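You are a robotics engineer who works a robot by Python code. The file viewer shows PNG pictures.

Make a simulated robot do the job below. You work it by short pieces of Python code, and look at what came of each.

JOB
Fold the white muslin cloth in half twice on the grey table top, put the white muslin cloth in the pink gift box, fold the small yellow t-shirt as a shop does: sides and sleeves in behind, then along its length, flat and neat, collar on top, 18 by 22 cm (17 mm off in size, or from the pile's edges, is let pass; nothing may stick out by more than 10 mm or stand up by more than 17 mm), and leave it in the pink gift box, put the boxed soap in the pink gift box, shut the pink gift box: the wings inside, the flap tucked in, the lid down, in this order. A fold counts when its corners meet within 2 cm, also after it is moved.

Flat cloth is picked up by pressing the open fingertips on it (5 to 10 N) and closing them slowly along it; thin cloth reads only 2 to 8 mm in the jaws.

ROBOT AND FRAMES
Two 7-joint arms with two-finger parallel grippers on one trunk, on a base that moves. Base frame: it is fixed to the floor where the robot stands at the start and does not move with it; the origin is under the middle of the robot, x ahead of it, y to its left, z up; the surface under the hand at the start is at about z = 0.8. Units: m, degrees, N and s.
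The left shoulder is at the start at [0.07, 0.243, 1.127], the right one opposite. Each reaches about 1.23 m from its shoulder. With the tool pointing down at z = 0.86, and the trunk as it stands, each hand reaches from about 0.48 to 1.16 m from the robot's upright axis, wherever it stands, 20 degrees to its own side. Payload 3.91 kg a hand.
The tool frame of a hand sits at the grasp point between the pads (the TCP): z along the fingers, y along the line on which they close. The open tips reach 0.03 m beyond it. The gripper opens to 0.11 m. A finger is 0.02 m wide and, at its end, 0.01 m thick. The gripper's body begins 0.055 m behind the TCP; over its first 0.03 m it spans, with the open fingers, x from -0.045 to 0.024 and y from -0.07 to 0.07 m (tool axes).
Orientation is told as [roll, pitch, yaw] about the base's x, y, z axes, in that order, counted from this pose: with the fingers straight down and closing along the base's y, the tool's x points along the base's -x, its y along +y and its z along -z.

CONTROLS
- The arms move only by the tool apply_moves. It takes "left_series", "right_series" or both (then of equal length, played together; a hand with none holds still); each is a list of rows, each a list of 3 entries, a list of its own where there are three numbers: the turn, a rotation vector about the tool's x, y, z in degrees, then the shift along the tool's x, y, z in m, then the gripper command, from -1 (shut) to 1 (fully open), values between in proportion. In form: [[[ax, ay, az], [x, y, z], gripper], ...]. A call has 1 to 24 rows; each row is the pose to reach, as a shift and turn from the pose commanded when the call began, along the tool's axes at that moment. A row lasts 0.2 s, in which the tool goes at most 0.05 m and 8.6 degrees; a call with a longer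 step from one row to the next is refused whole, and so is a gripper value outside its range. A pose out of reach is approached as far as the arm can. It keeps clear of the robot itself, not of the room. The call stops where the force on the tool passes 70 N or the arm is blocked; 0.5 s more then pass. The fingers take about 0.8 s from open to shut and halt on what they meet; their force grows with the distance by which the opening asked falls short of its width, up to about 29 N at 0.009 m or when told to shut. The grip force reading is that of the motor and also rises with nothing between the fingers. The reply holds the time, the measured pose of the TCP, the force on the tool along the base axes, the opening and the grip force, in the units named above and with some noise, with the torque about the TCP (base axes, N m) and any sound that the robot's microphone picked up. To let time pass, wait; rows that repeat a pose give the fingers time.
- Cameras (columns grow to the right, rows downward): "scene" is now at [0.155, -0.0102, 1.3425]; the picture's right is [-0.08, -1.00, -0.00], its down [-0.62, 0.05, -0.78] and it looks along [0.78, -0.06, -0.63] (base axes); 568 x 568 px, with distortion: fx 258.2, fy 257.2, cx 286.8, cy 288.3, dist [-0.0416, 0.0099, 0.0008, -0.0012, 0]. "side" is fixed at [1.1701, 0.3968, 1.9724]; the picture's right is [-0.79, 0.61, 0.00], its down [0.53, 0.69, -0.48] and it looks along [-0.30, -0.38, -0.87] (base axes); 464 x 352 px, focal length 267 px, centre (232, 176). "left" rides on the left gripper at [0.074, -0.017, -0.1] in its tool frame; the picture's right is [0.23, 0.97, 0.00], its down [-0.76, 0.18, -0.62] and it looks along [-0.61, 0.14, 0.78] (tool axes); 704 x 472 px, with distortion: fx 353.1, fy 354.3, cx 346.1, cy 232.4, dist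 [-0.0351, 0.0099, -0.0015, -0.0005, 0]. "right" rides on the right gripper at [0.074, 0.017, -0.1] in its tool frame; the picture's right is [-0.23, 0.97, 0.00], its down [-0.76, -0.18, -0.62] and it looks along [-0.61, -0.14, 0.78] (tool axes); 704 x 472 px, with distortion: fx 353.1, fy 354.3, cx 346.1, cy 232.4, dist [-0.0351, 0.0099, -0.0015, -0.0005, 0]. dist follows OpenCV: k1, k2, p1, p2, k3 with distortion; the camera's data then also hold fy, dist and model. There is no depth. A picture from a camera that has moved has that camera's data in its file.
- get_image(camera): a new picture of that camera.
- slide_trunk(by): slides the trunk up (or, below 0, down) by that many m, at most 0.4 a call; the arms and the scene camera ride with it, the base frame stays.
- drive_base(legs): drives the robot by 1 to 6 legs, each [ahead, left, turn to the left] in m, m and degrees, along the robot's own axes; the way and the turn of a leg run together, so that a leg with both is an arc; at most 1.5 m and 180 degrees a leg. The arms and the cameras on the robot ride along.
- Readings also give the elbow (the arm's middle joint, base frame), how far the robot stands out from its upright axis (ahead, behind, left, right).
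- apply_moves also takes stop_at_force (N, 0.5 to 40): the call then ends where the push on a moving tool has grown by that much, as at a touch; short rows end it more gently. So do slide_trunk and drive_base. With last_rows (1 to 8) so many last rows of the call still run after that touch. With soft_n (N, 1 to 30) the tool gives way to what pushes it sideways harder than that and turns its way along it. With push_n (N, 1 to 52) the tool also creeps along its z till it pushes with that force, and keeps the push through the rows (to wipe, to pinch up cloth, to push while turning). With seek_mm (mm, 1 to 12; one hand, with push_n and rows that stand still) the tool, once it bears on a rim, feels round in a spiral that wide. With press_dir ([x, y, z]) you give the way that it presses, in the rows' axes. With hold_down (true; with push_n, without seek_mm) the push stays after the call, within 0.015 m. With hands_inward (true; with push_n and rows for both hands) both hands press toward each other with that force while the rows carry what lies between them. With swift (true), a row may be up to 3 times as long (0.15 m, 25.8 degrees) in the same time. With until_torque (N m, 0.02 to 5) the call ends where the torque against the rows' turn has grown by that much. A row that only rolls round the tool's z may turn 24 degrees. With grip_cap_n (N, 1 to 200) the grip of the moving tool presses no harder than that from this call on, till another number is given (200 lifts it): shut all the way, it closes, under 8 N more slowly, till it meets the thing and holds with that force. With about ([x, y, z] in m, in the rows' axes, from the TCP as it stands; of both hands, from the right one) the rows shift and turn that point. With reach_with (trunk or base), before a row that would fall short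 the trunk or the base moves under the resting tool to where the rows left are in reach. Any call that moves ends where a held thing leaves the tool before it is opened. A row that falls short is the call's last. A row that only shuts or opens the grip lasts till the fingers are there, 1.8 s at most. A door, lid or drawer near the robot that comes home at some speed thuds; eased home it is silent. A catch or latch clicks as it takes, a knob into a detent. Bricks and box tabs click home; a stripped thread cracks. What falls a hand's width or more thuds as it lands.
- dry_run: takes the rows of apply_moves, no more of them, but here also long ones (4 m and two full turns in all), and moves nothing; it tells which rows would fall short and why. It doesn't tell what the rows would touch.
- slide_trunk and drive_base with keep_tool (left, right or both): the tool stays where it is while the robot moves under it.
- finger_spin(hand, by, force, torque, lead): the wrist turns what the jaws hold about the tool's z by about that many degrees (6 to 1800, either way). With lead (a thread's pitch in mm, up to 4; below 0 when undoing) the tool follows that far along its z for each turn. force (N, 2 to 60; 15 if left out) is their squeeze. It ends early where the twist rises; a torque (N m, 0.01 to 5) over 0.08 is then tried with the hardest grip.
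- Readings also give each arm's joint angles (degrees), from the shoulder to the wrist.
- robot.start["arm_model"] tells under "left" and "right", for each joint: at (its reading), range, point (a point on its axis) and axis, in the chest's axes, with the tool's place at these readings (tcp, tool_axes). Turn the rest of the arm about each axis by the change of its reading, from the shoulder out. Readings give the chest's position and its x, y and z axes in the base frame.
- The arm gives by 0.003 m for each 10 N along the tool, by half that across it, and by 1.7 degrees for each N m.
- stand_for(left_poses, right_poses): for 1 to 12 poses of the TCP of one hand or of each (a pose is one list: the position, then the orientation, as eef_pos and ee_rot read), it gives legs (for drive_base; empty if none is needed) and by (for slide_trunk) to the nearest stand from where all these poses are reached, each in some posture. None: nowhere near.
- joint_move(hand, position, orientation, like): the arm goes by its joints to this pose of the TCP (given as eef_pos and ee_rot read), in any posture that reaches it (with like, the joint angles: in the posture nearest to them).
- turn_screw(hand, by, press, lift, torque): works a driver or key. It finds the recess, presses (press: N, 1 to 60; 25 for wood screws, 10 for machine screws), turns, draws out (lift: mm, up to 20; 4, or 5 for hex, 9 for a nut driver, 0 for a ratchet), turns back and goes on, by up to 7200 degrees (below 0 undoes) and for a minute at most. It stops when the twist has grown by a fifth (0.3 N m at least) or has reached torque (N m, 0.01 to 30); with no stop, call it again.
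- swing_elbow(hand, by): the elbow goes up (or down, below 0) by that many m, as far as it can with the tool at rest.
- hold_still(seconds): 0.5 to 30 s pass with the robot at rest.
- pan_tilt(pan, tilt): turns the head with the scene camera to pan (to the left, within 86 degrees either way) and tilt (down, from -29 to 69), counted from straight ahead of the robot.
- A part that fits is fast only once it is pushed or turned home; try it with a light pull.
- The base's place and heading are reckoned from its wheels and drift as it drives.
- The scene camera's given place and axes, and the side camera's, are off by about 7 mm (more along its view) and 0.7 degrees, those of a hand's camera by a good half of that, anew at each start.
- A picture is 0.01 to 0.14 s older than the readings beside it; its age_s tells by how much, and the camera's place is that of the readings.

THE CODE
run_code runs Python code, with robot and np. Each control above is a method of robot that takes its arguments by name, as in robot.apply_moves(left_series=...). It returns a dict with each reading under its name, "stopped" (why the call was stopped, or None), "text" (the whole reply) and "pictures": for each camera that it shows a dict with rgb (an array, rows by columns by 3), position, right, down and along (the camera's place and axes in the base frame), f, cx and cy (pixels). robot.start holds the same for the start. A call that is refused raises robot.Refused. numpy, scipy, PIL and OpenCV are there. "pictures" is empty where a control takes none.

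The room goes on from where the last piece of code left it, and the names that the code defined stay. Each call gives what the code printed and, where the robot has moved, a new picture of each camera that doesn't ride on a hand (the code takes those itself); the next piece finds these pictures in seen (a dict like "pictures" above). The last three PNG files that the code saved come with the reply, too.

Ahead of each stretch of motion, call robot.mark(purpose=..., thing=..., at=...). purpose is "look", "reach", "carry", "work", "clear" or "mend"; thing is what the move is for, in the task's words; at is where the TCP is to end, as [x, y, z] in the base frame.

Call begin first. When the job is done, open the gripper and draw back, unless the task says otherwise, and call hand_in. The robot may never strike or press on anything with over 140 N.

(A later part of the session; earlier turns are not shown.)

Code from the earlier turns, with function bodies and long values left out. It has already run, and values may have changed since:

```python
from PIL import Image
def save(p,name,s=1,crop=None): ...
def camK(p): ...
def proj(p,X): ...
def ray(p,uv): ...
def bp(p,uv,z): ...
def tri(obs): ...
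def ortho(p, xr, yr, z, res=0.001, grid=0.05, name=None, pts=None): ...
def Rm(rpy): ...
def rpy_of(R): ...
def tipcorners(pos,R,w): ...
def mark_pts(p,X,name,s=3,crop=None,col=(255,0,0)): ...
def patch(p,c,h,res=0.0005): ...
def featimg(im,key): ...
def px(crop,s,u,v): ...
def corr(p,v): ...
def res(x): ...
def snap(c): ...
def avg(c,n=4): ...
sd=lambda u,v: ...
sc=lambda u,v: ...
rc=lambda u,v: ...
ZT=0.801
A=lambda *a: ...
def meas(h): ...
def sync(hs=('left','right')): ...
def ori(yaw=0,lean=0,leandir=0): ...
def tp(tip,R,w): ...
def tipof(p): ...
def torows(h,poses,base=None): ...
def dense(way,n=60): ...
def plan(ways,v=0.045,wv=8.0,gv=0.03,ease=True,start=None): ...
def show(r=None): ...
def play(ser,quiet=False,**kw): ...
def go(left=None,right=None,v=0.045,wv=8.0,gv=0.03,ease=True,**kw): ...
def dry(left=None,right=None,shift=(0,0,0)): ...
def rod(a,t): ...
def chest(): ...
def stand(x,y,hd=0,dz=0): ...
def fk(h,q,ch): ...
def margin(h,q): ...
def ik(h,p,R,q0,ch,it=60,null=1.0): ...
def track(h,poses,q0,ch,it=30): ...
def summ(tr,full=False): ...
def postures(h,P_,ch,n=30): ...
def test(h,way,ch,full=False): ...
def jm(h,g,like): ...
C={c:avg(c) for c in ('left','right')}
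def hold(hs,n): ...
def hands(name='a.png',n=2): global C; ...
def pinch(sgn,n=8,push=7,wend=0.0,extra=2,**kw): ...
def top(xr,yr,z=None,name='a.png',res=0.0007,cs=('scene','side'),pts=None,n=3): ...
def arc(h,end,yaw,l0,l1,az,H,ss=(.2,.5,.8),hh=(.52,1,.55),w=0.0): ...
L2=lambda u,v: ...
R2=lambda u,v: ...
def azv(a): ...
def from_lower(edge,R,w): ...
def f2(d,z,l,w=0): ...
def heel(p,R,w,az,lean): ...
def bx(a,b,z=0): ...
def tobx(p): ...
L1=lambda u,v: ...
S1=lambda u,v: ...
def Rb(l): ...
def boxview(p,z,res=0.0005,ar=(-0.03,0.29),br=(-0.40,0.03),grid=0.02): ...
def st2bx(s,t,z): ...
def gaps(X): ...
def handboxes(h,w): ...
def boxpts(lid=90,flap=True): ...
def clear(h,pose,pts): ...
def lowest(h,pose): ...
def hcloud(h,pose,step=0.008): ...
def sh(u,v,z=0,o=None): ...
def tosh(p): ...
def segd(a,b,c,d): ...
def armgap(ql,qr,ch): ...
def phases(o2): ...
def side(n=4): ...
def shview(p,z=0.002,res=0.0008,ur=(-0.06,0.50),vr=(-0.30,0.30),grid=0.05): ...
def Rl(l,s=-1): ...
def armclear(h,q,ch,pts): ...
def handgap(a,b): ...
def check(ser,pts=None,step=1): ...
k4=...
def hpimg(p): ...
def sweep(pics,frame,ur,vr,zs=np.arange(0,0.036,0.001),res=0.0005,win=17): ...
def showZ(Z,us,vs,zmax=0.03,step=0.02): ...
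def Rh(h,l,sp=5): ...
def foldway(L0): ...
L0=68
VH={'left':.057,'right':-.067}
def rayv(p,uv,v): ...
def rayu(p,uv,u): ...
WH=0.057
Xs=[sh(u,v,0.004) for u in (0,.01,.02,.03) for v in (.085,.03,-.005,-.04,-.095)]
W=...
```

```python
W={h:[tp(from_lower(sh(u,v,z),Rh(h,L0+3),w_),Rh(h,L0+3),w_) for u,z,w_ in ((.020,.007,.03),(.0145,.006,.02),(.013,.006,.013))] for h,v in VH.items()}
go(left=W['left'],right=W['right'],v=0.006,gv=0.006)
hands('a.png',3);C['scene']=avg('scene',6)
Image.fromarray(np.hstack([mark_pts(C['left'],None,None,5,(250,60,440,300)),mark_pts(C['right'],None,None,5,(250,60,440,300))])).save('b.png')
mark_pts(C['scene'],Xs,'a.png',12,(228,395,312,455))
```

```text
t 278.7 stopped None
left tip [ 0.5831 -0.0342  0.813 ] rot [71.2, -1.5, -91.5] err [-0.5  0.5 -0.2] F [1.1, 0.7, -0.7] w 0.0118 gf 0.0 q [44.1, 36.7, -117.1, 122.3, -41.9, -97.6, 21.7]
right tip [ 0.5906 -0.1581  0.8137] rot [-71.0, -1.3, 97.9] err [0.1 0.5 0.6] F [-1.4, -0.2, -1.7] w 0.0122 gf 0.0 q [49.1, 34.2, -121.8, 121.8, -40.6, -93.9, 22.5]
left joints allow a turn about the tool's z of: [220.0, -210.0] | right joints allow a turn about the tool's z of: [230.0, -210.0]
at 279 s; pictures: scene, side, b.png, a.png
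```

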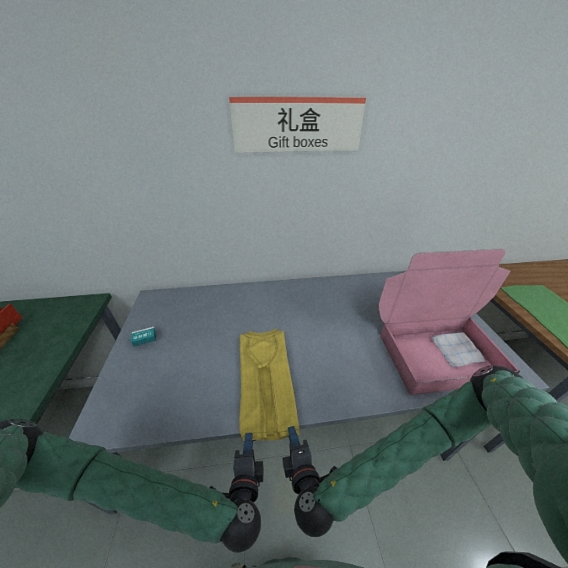

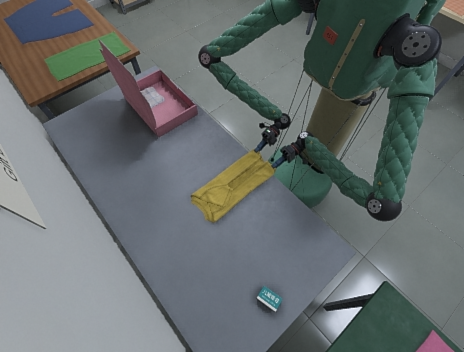

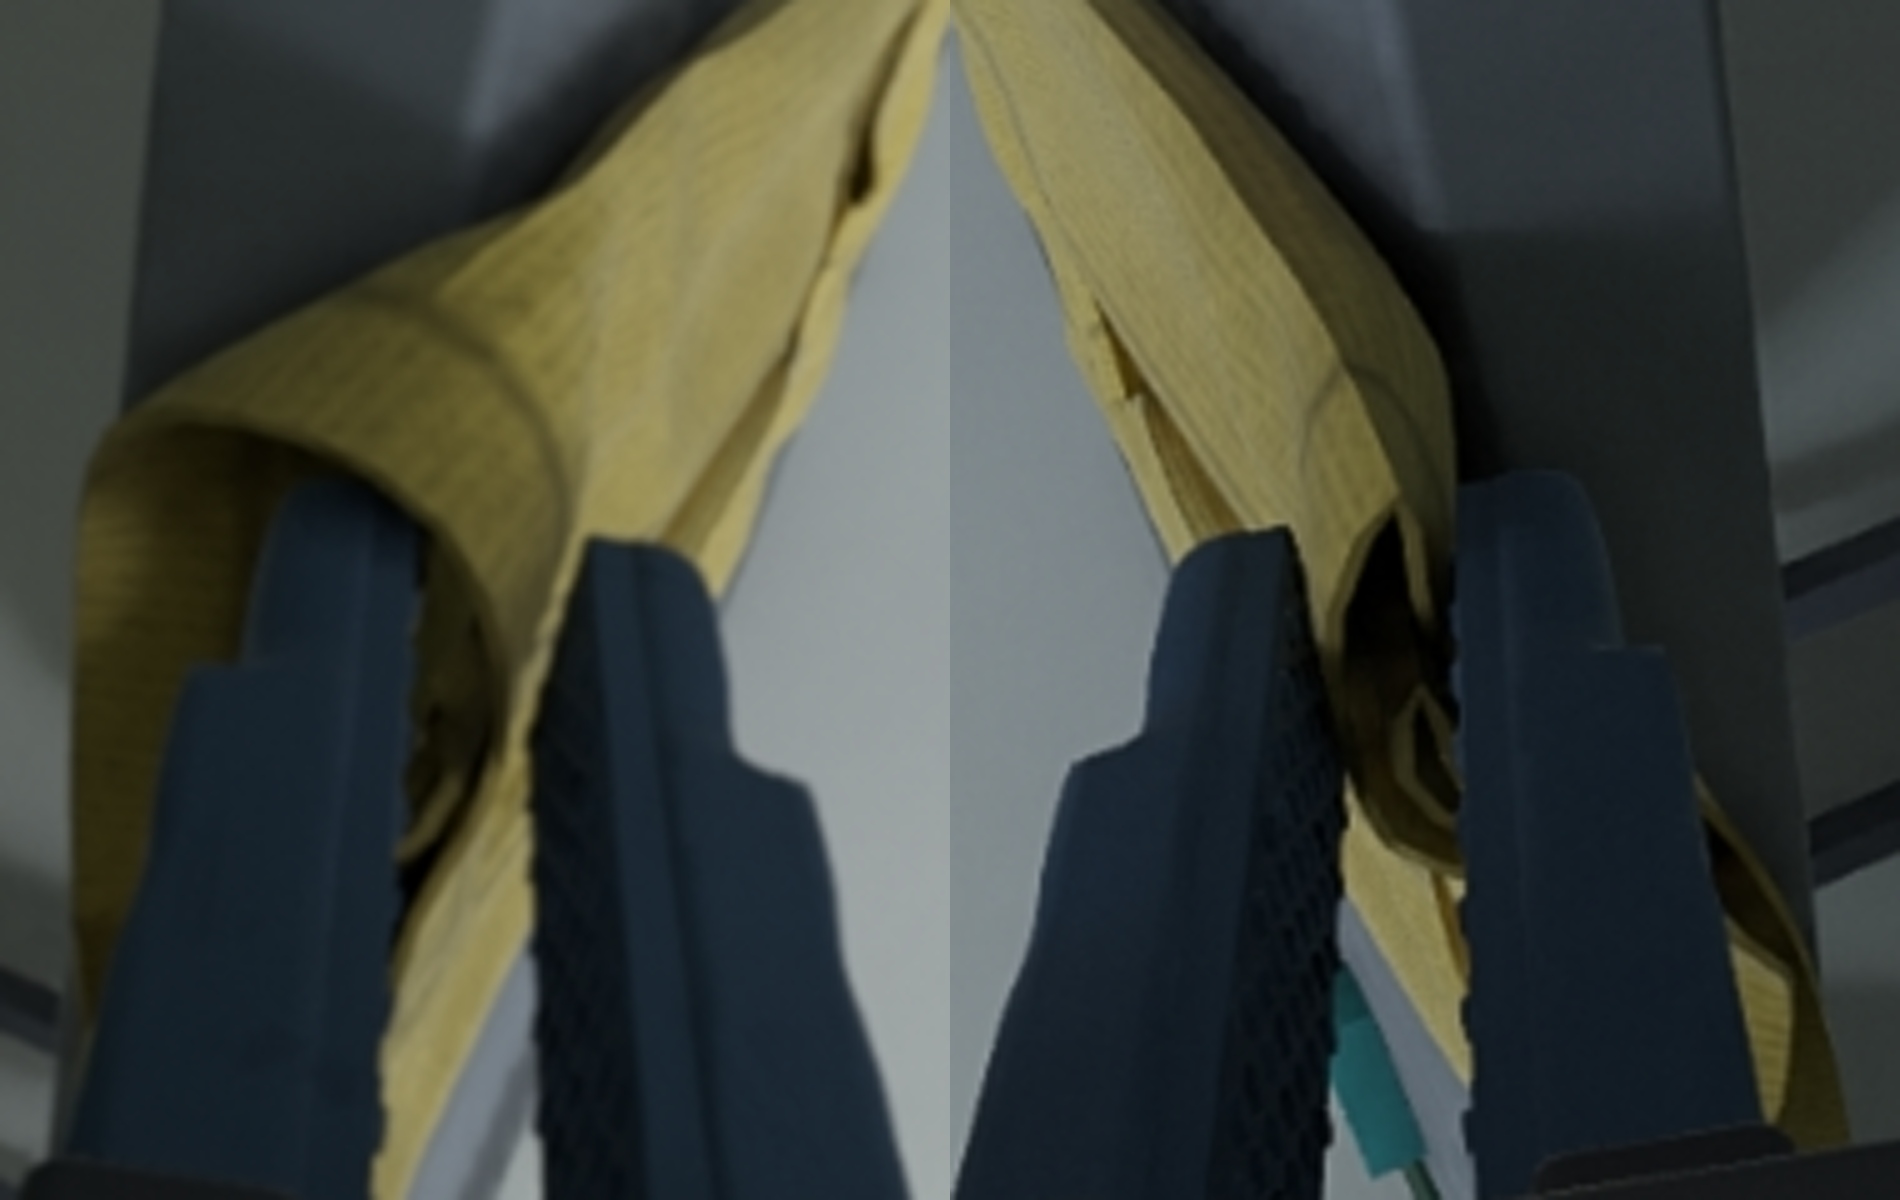

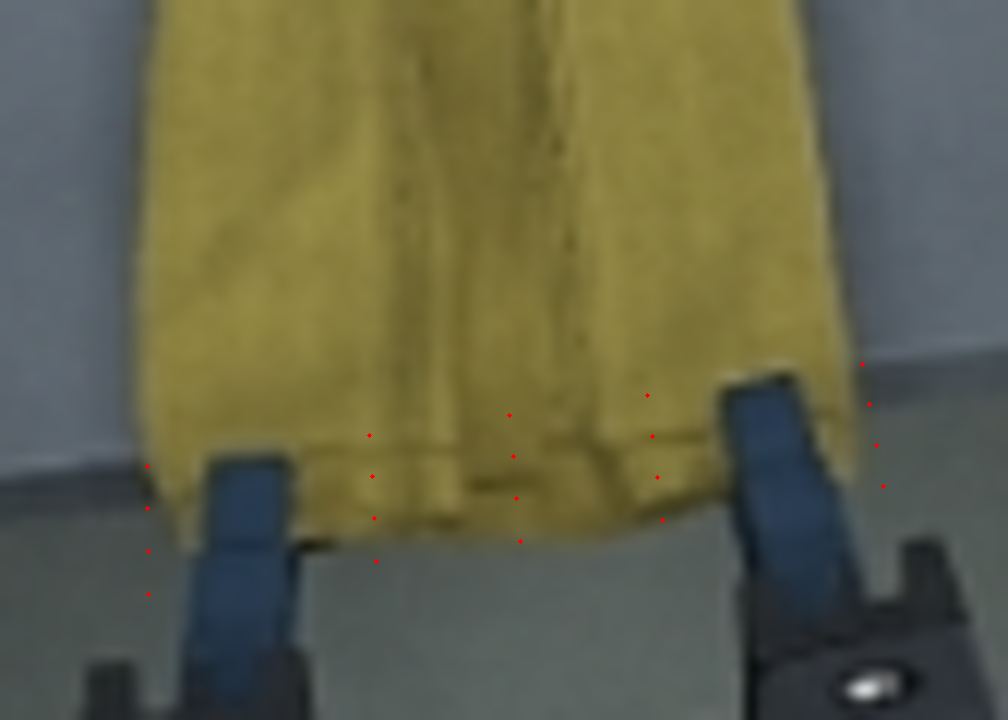

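```python
ser={h:[tp(from_lower(sh(.0145,v,.0065),Rh(h,L0+3),max(w_,0.003)),Rh(h,L0+3),w_) for w_ in (0.006,0,0,0)] for h,v in VH.items()}
play(ser,grip_cap_n=15)
robot.mark(purpose='work',thing='small yellow t-shirt',at=[float(v) for v in sh(.40,.057,.055)])
W={h:[tp(sh(u,v,z),Rh(h,l),0) for u,z,l in ((.022,.035,62),(.05,.09,46))] for h,v in VH.items()}
go(left=W['left'],right=W['right'],v=0.02,wv=5)
hands('a.png',3);C['scene']=avg('scene',6);C['side']=side(6)
Image.fromarray(np.hstack([mark_pts(C['scene'],None,None,6,(200,310,330,460)),mark_pts(C['side'],None,None,7.5,(175,115,305,235))])).save('b.png')
```

```text
t 280.0 stopped None
left tip [ 0.5829 -0.0344  0.8084] rot [71.0, -1.5, -91.5] err [-0.5  0.3 -0.4] F [0.8, 0.3, -0.9] w 0.0036 gf 14.7 q [43.8, 36.6, -117.0, 121.8, -41.9, -97.4, 22.0]
right tip [ 0.5909 -0.1577  0.8091] rot [-70.8, -1.3, 97.8] err [0.6 0.9 0.4] F [-1.3, 0.0, -1.5] w 0.004 gf 13.5 q [48.9, 34.1, -121.7, 121.3, -40.6, -93.6, 22.6]
left joints allow a turn about the tool's z of: [220.0, -210.0] | right joints allow a turn about the tool's z of: [220.0, -210.0]
t 282.0 stopped None
left tip [ 0.6178 -0.0324  0.8912] rot [46.3, -3.4, -90.4] err [-0.7  0.4  0.1] F [0.5, 0.3, -1.2] w 0.0036 gf 14.4 q [52.7, 42.0, -105.8, 134.7, -5.1, -90.2, 13.9]
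right tip [ 0.6255 -0.1558  0.8912] rot [-46.0, -3.1, 96.8] err [0.2 0.9 0.2] F [-1.3, -0.1, -1.0] w 0.004 gf 12.7 q [59.1, 38.5, -111.3, 133.3, -2.7, -86.0, 13.8]
left joints allow a turn about the tool's z of: [220.0, -240.0] | right joints allow a turn about the tool's z of: [250.0, -220.0]
at 282 s; pictures: scene, side, a.png, b.png
```

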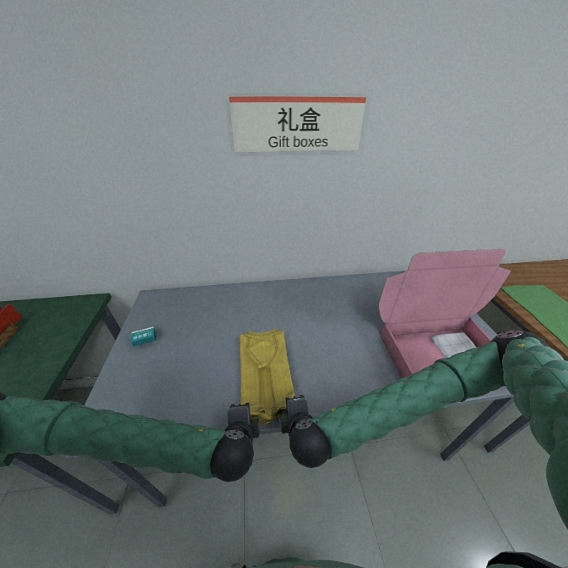

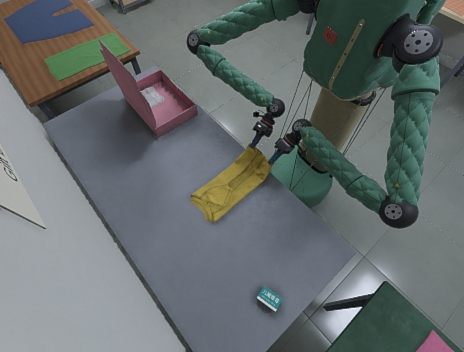

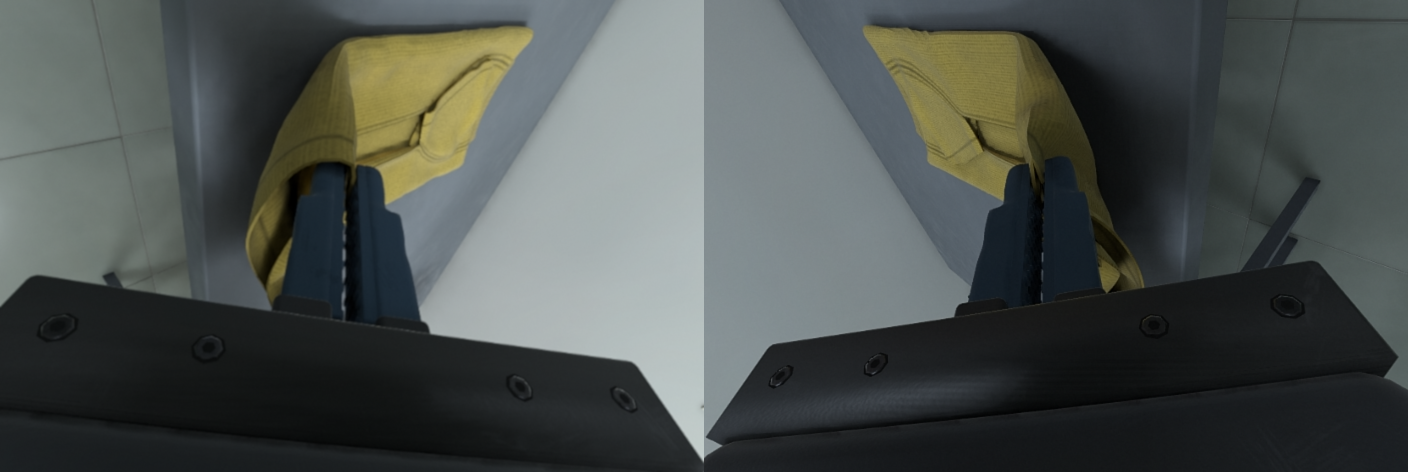

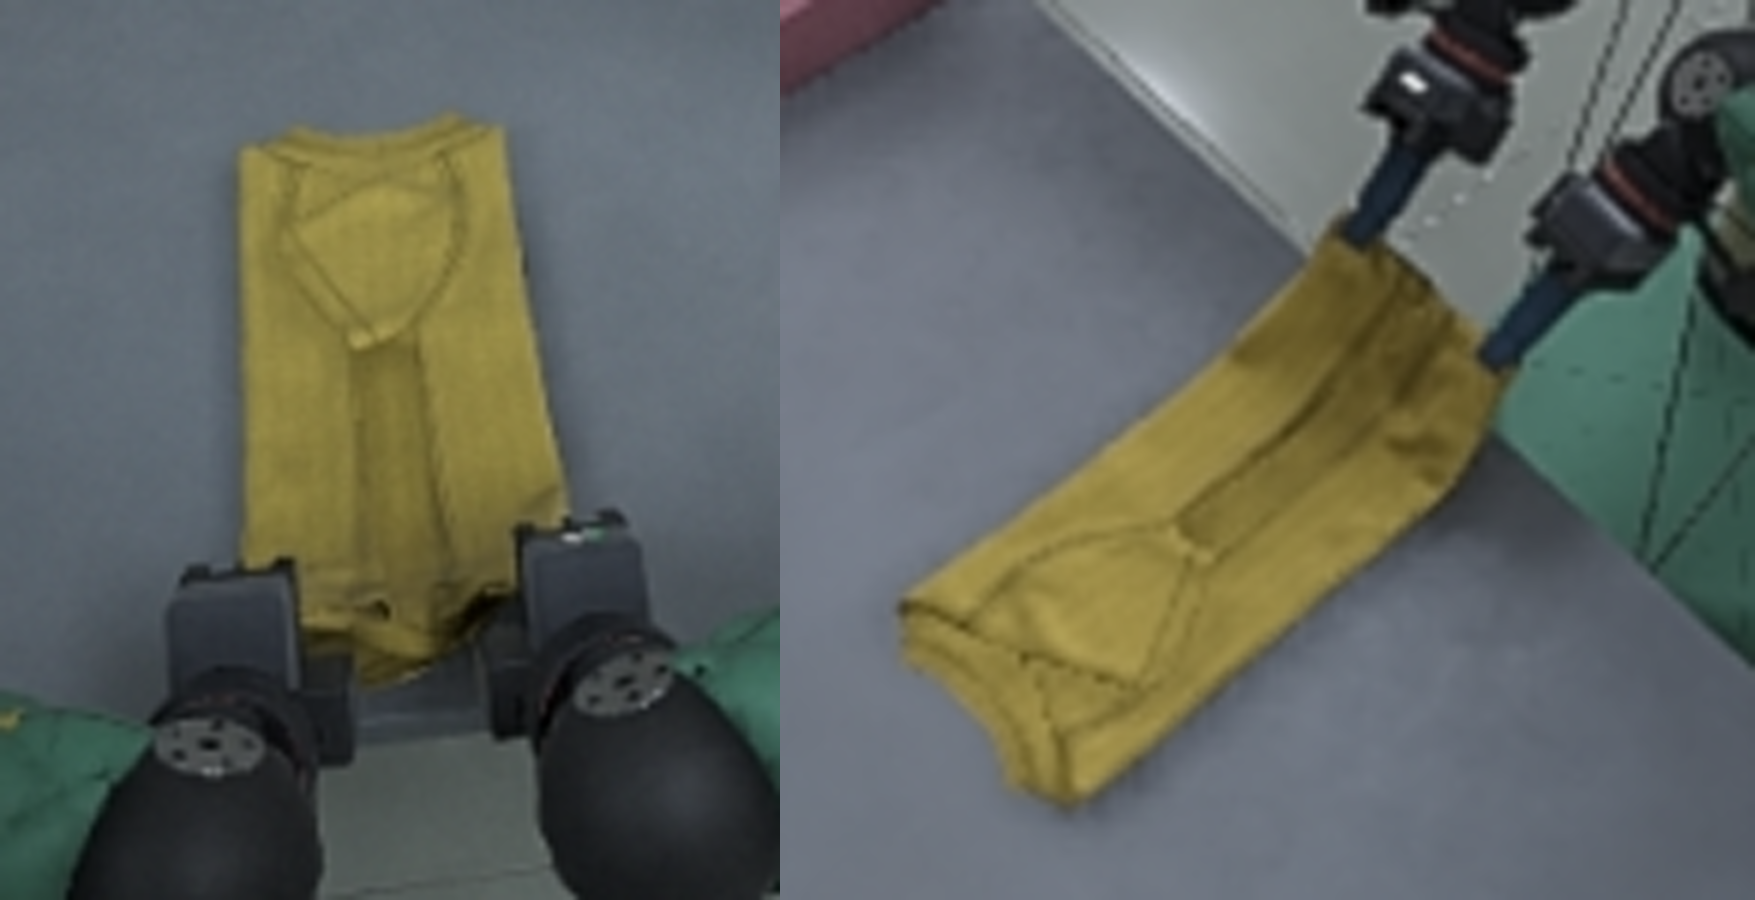

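```python
VH={'left':.060,'right':-.070}
W={h:[tp(sh(u,v,z),Rh(h,l),0) for u,z,l in ((.105,.148,27),(.18,.183,6),(.255,.168,-10),(.325,.11,-22),(.372,.066,-30))] for h,v in VH.items()}
ser=plan(W,v=0.026,wv=5);print(len(ser['left']),dry(ser['left'],ser['right']) if len(ser['left'])<=24 else '')
play(ser)
hands('a.png',3);C['scene']=avg('scene',6);C['side']=side(6)
k4=dict(z=0.012,res=0.0004,ur=(0.16,0.48),vr=(-0.14,0.14),grid=0.02)
Image.fromarray(np.hstack([shview(C[c],**k4) for c in ('scene','side')])).save('b.png')
```

```text
19 every row is in reach
t 286.2 stopped None
left tip [ 0.9387 -0.0108  0.8673] rot [-29.7, -4.4, -84.2] err [-1.2  1.1  0.4] F [0.6, -0.1, 0.6] w 0.0036 gf 15.5 q [66.8, 23.4, -85.6, 64.1, 96.7, -93.4, -45.4]
right tip [ 0.9474 -0.1407  0.8679] rot [29.6, -4.1, 90.8] err [0.1 1.  1. ] F [0.2, -0.9, 0.5] w 0.004 gf 13.3 q [70.7, 15.3, -92.9, 57.8, 100.3, -92.7, -50.2]
left joints allow a turn about the tool's z of: [120.0, -220.0] | right joints allow a turn about the tool's z of: [230.0, -120.0]
at 288 s; pictures: scene, side, a.png, b.png
```

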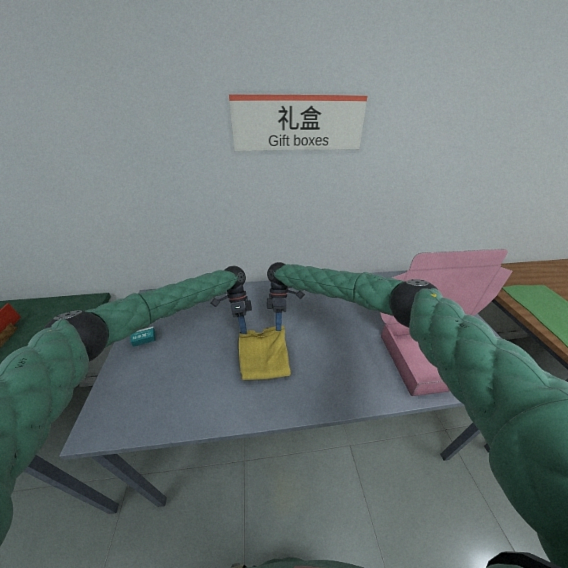

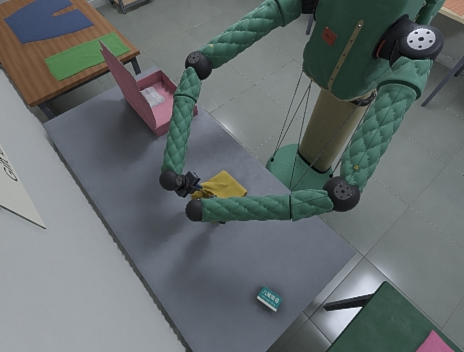

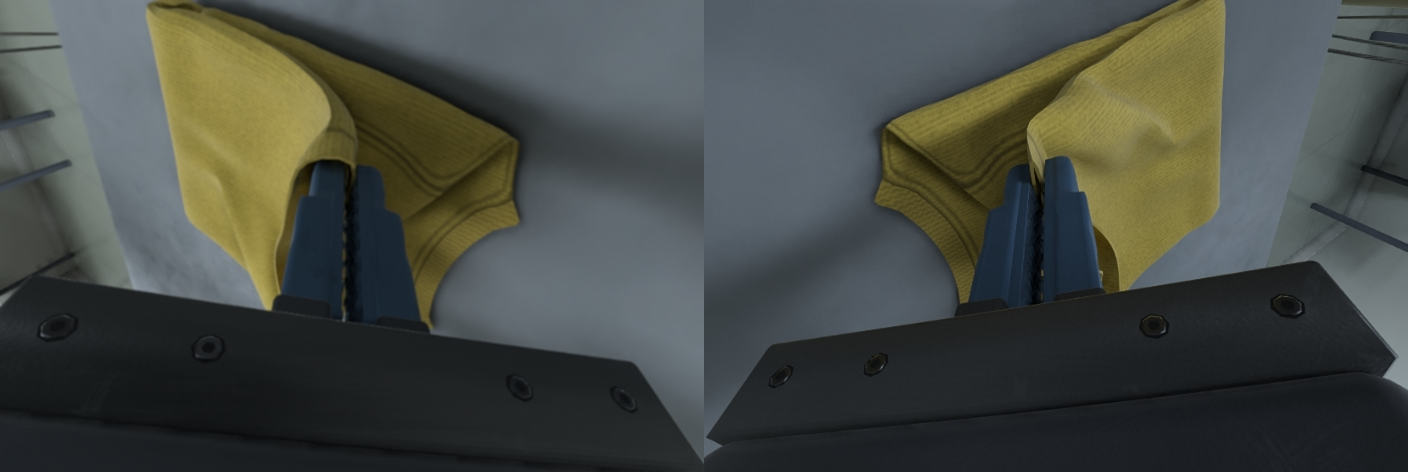

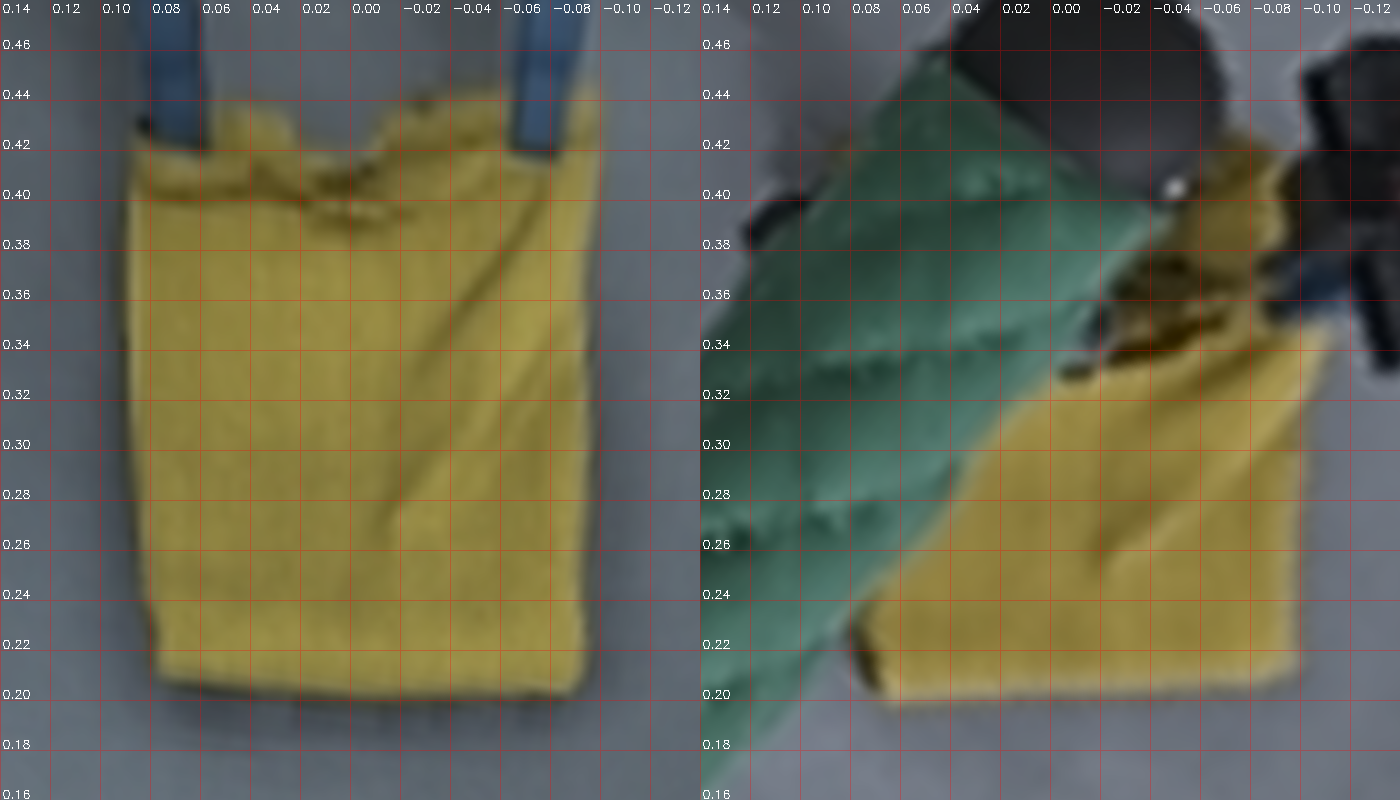

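```python
def feat(h,uv,z): return tosh(bp(C[h],np.array(uv,float),ZT+z)).round(4)
print(feat('left',(520,222),.002),feat('left',(519,142),.005),feat('right',(171,203),.002),feat('right',(181,124),.005))
print('fold corners',feat('left',(147,8),.018),feat('left',(186,215),.018),feat('right',(521,3),.018),feat('right',(515,208),.018))
k5=dict(z=0.004,res=0.0004,ur=(0.16,0.48),vr=(-0.14,0.14),grid=0.02)
Image.fromarray(np.hstack([shview(C[c],**k5) for c in ('left','right')])).save('b.png')
```

```text
[0.4441 0.0476 0.002 ] [0.4223 0.0847 0.005 ] [ 0.4417 -0.0621  0.002 ] [ 0.4172 -0.0966  0.005 ]
fold corners [0.1919 0.0696 0.018 ] [ 0.2088 -0.0929  0.018 ] [ 0.2087 -0.0857  0.018 ] [0.1912 0.0903 0.018 ]
at 288 s; pictures: b.png
```

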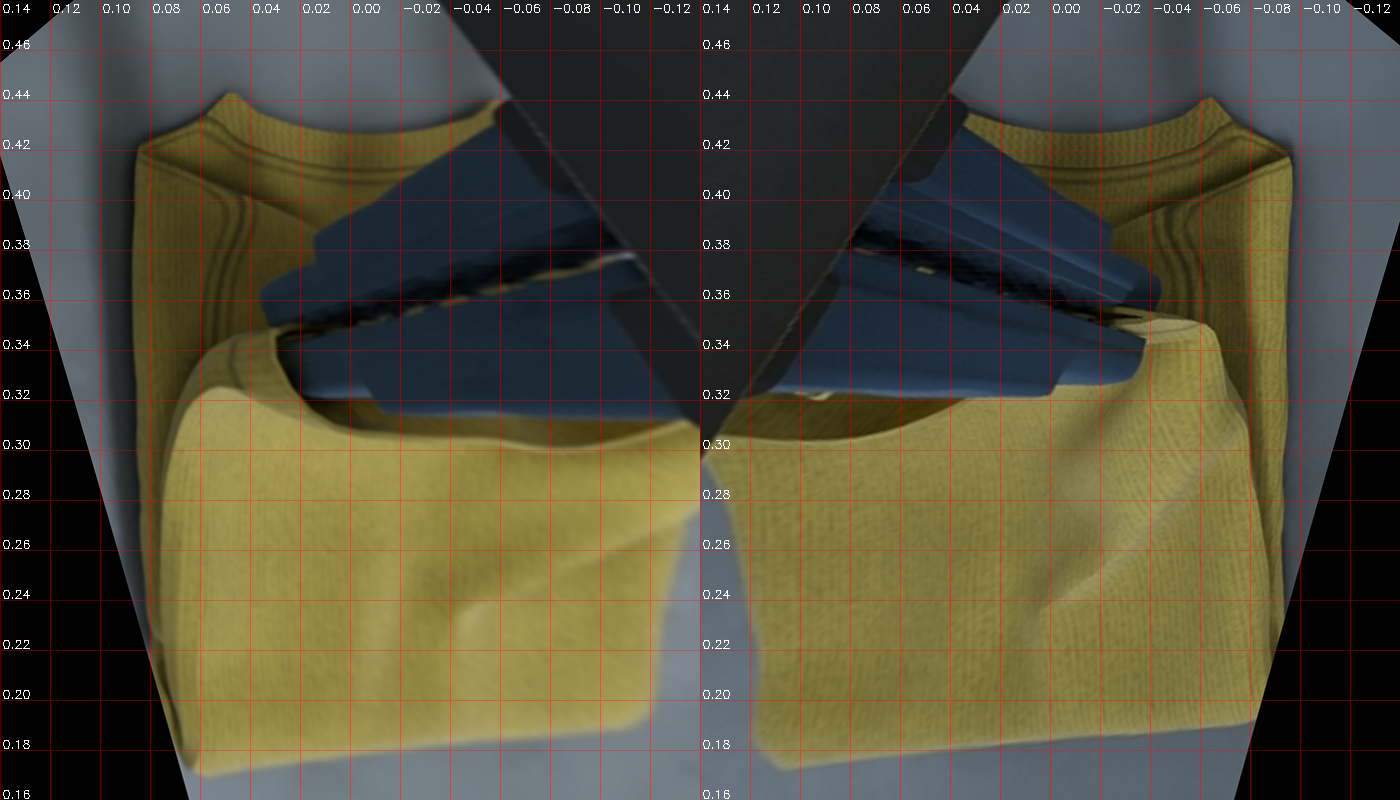

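```python
VH={'left':.058,'right':-.071}
W={h:[tp(sh(u,v,z),Rh(h,l),0) for u,z,l in ((.395,.058,-34),(.403,.042,-37),(.405,.027,-40))] for h,v in VH.items()}
ser=plan(W,v=0.012,wv=4);print(len(ser['left']),dry(ser['left'],ser['right']))
play(ser)
hands('a.png',3);C['scene']=avg('scene',6);C['side']=side(6)
Image.fromarray(np.hstack([shview(C[c],**k4) for c in ('scene','side')])).save('b.png')
Image.fromarray(np.hstack([shview(C[c],**k5) for c in ('left','right')])).save('c.png')
```

```text
7 every row is in reach
t 289.8 stopped None
left tip [ 0.9724 -0.0105  0.8284] rot [-40.0, -3.7, -83.5] err [-0.4  1.5  0.4] F [1.0, -0.1, 0.2] w 0.0036 gf 15.0 q [65.5, 12.2, -85.1, 39.1, 99.4, -102.5, -57.6]
right tip [ 0.9814 -0.14    0.8289] rot [40.4, -3.7, 90.0] err [1.5 0.8 0.8] F [0.5, -0.7, 0.3] w 0.004 gf 13.6 q [67.9, 0.6, -92.3, 25.1, 102.0, -103.9, -66.7]
left joints allow a turn about the tool's z of: [110.0, -230.0] | right joints allow a turn about the tool's z of: [250.0, -100.0]
at 290 s; pictures: scene, side, a.png, b.png, c.png
```

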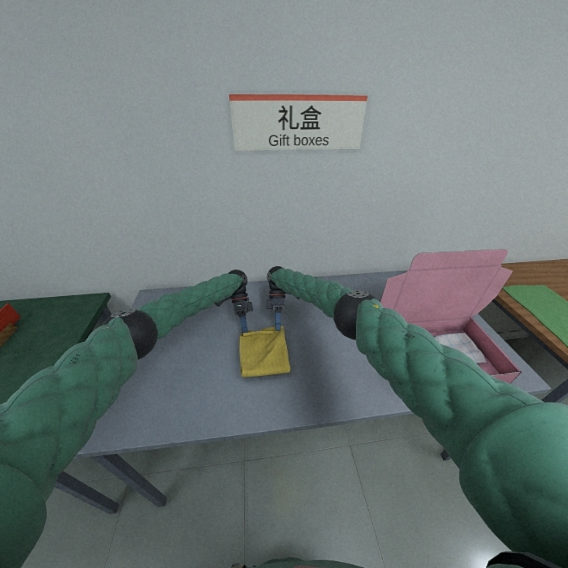

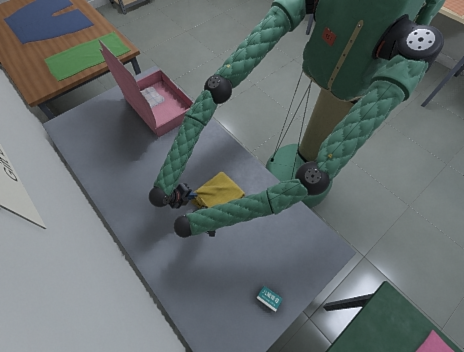

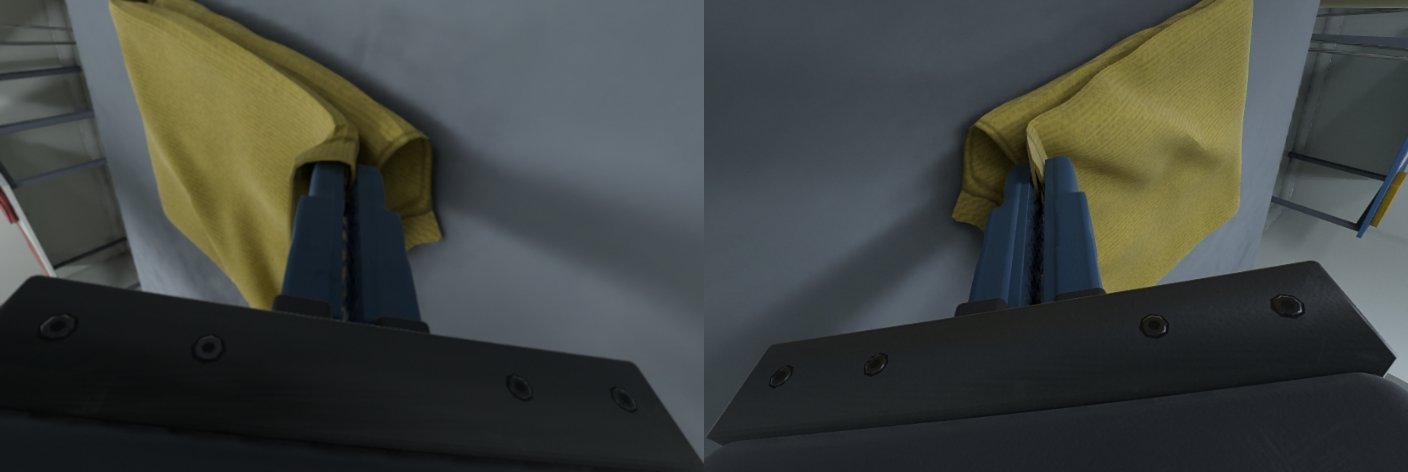

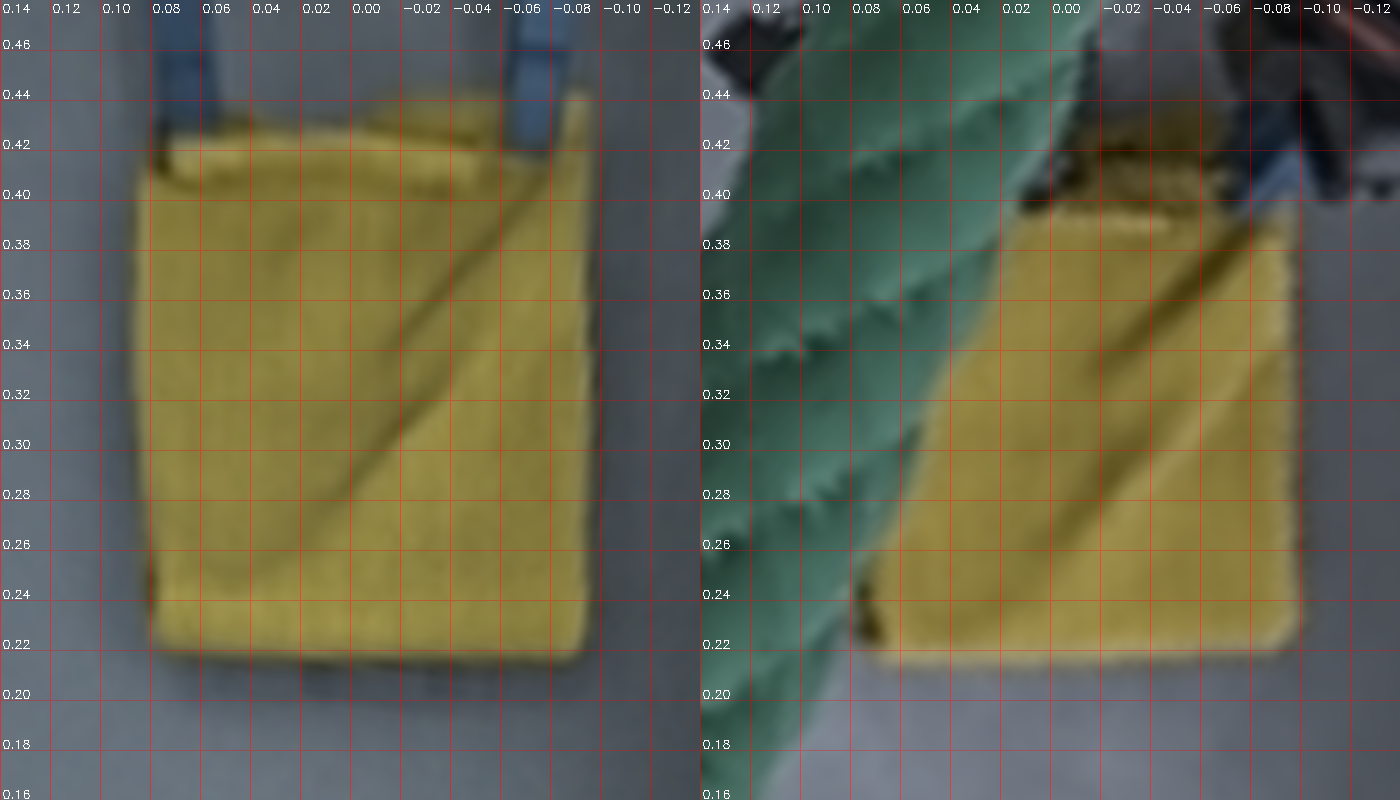

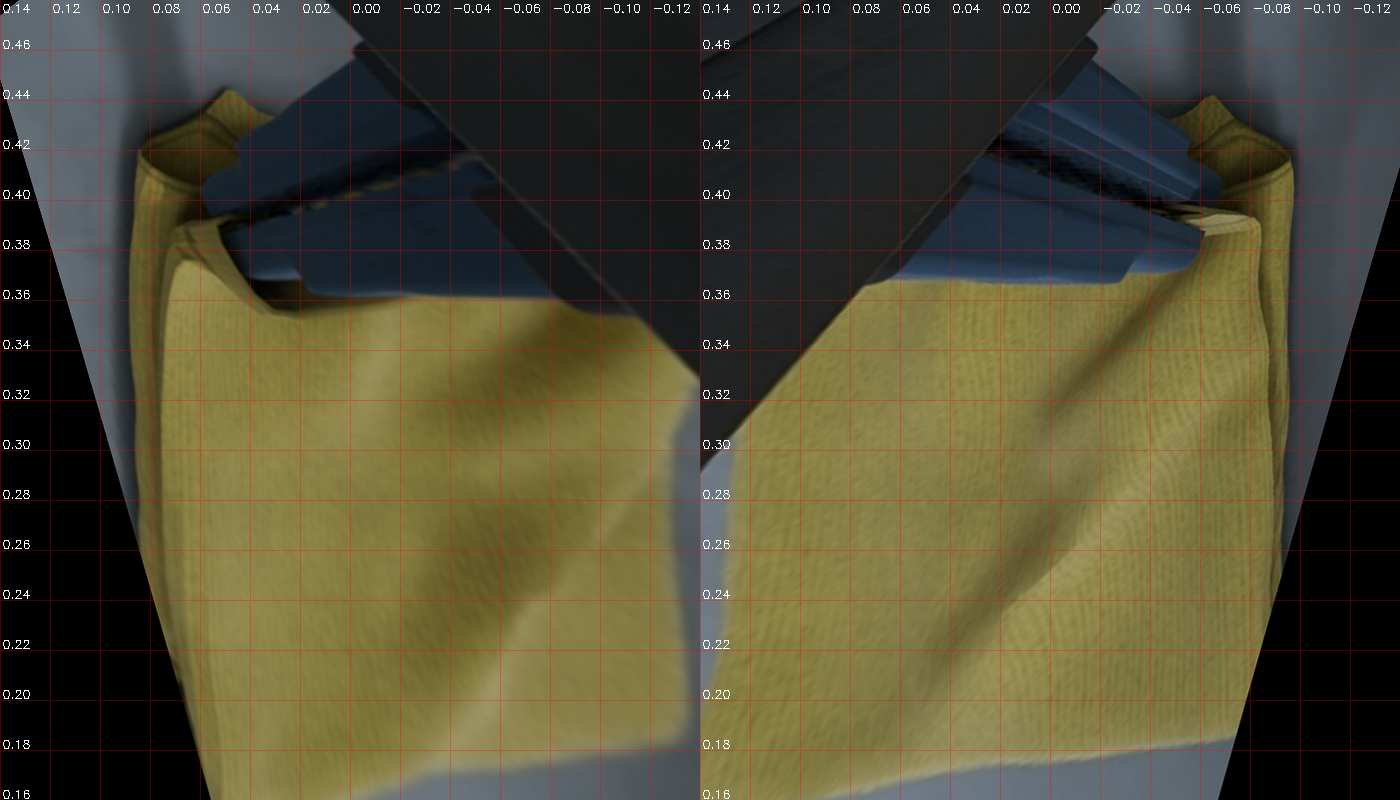

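```python
robot.mark(purpose='clear',thing='small yellow t-shirt',at=[float(v) for v in sh(.43,.09,.12)])
W={h:[tp(sh(.405,v,.023),Rh(h,-41),0.0)] for h,v in VH.items()};go(left=W['left'],right=W['right'],v=0.01,quiet=True)
W={h:[tp(from_lower(sh(.405,v,.022),Rh(h,-41),0.013),Rh(h,-41),0.013)] for h,v in VH.items()};go(left=W['left'],right=W['right'],gv=0.005,ease=False,quiet=True)
W={h:[tp(sh(u,v+s*dv_,z),Rh(h,l),0.013) for u,z,l,dv_ in ((.417,.036,-38,0),(.43,.052,-32,0.002),(.42,.09,-15,0.02))] for (h,v),s in zip(VH.items(),(1,-1))}
go(left=W['left'],right=W['right'],v=0.014,wv=5);sync()
hands('a.png',5);C['scene']=avg('scene',6);C['side']=side(6)
Image.fromarray(np.hstack([shview(C[c],**k4) for c in ('scene','side')])).save('b.png')
Image.fromarray(np.hstack([shview(C[c],**k4) for c in ('left','right')])).save('c.png')
```

```text
t 295.3 stopped None
left tip [0.9853 0.0098 0.8913] rot [-15.2, -4.6, -85.6] err [-1.2  0.8  0.3] F [0.6, -0.1, -0.2] w 0.013 gf 0.2 q [70.0, 26.6, -87.3, 68.8, 89.2, -84.5, -44.7]
right tip [ 0.9928 -0.1601  0.897 ] rot [14.2, -4.6, 91.8] err [-3.8 -0.1  6.1] F [0.0, -0.4, 0.2] w 0.0132 gf 0.0 q [74.1, 19.7, -93.9, 65.0, 92.9, -82.1, -48.1]
left joints allow a turn about the tool's z of: [120.0, -220.0] | right joints allow a turn about the tool's z of: [220.0, -120.0]
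at 295 s; pictures: scene, side, a.png, b.png, c.png
```

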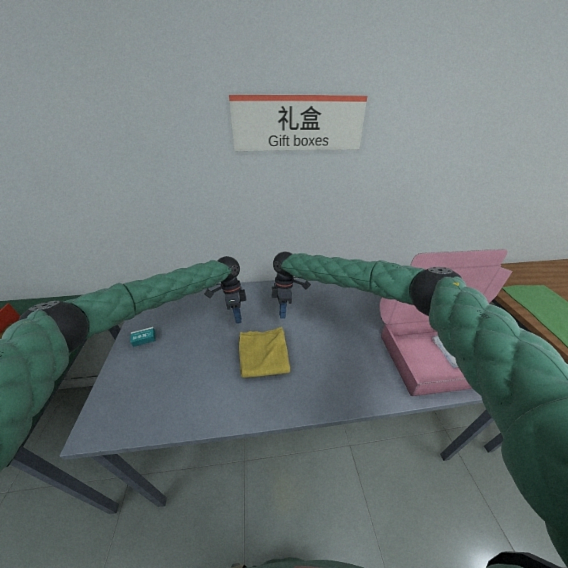

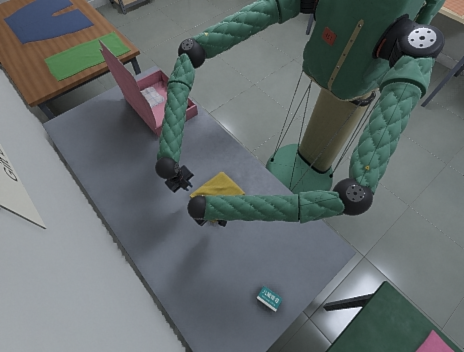

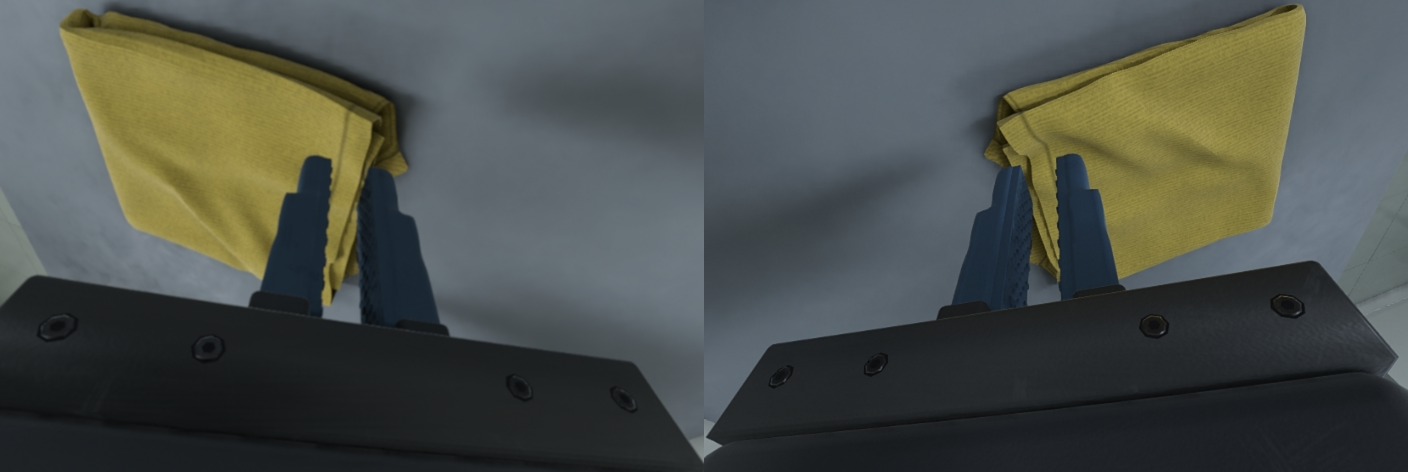

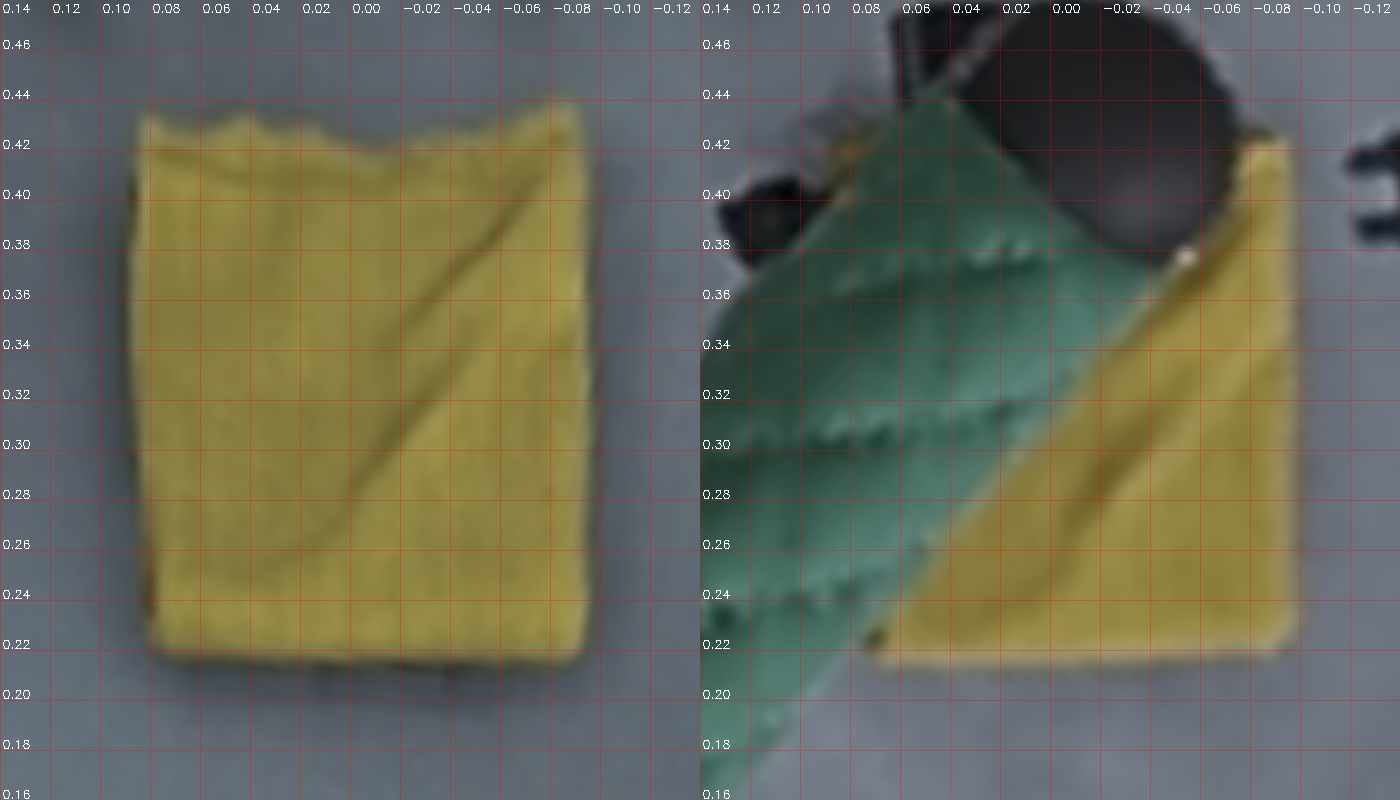

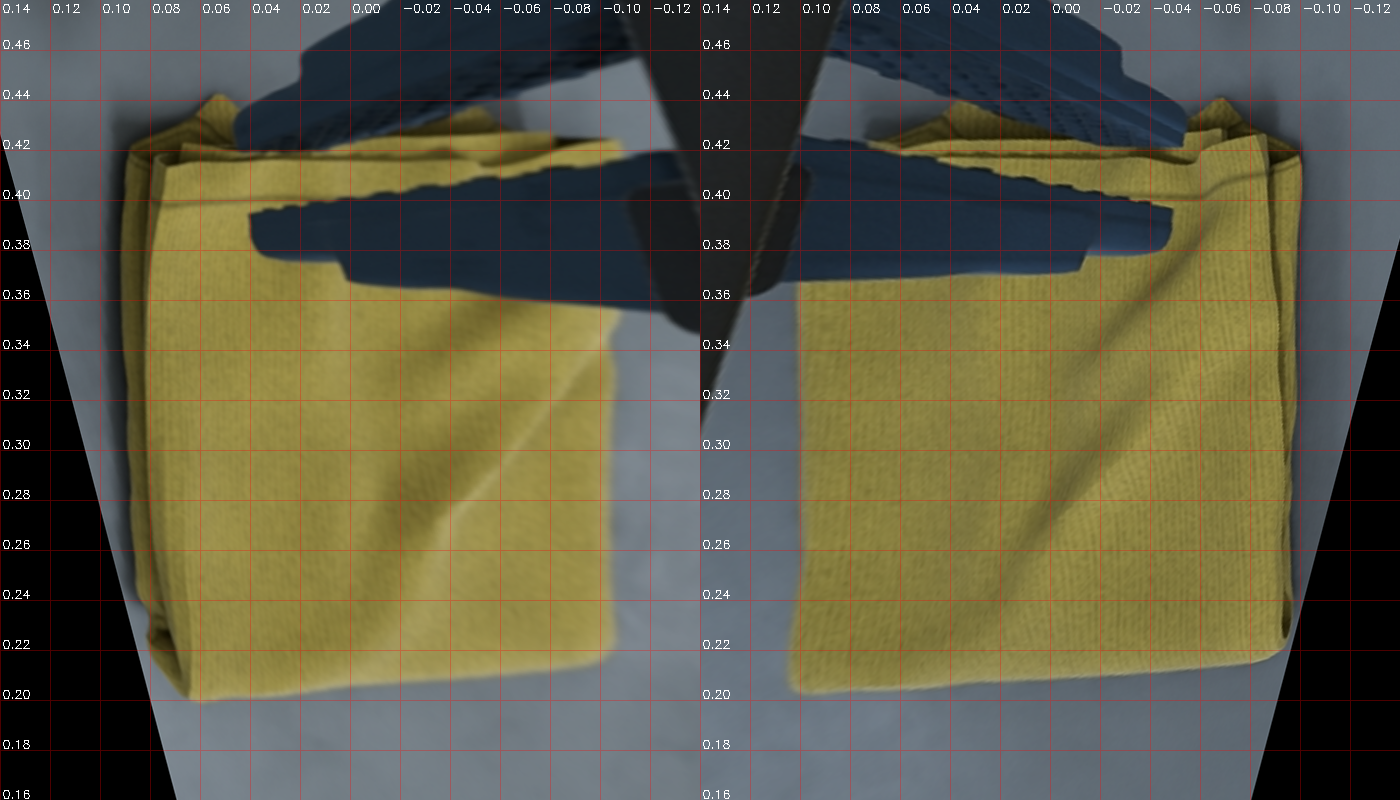

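```python
Z,b,us,vs=sweep([C['left'],C['right']],sh,(0.19,0.46),(-0.12,0.11),zs=np.arange(0,0.046,0.001),win=25)
Image.fromarray(showZ(Z,us,vs,0.04)).resize((920,1080)).save('a.png')
Image.fromarray(np.vstack([mark_pts(C['left'],None,None,4,(40,0,440,190)),mark_pts(C['right'],None,None,4,(230,0,630,190))])).save('b.png')
```

```text
at 295 s; pictures: a.png, b.png
```

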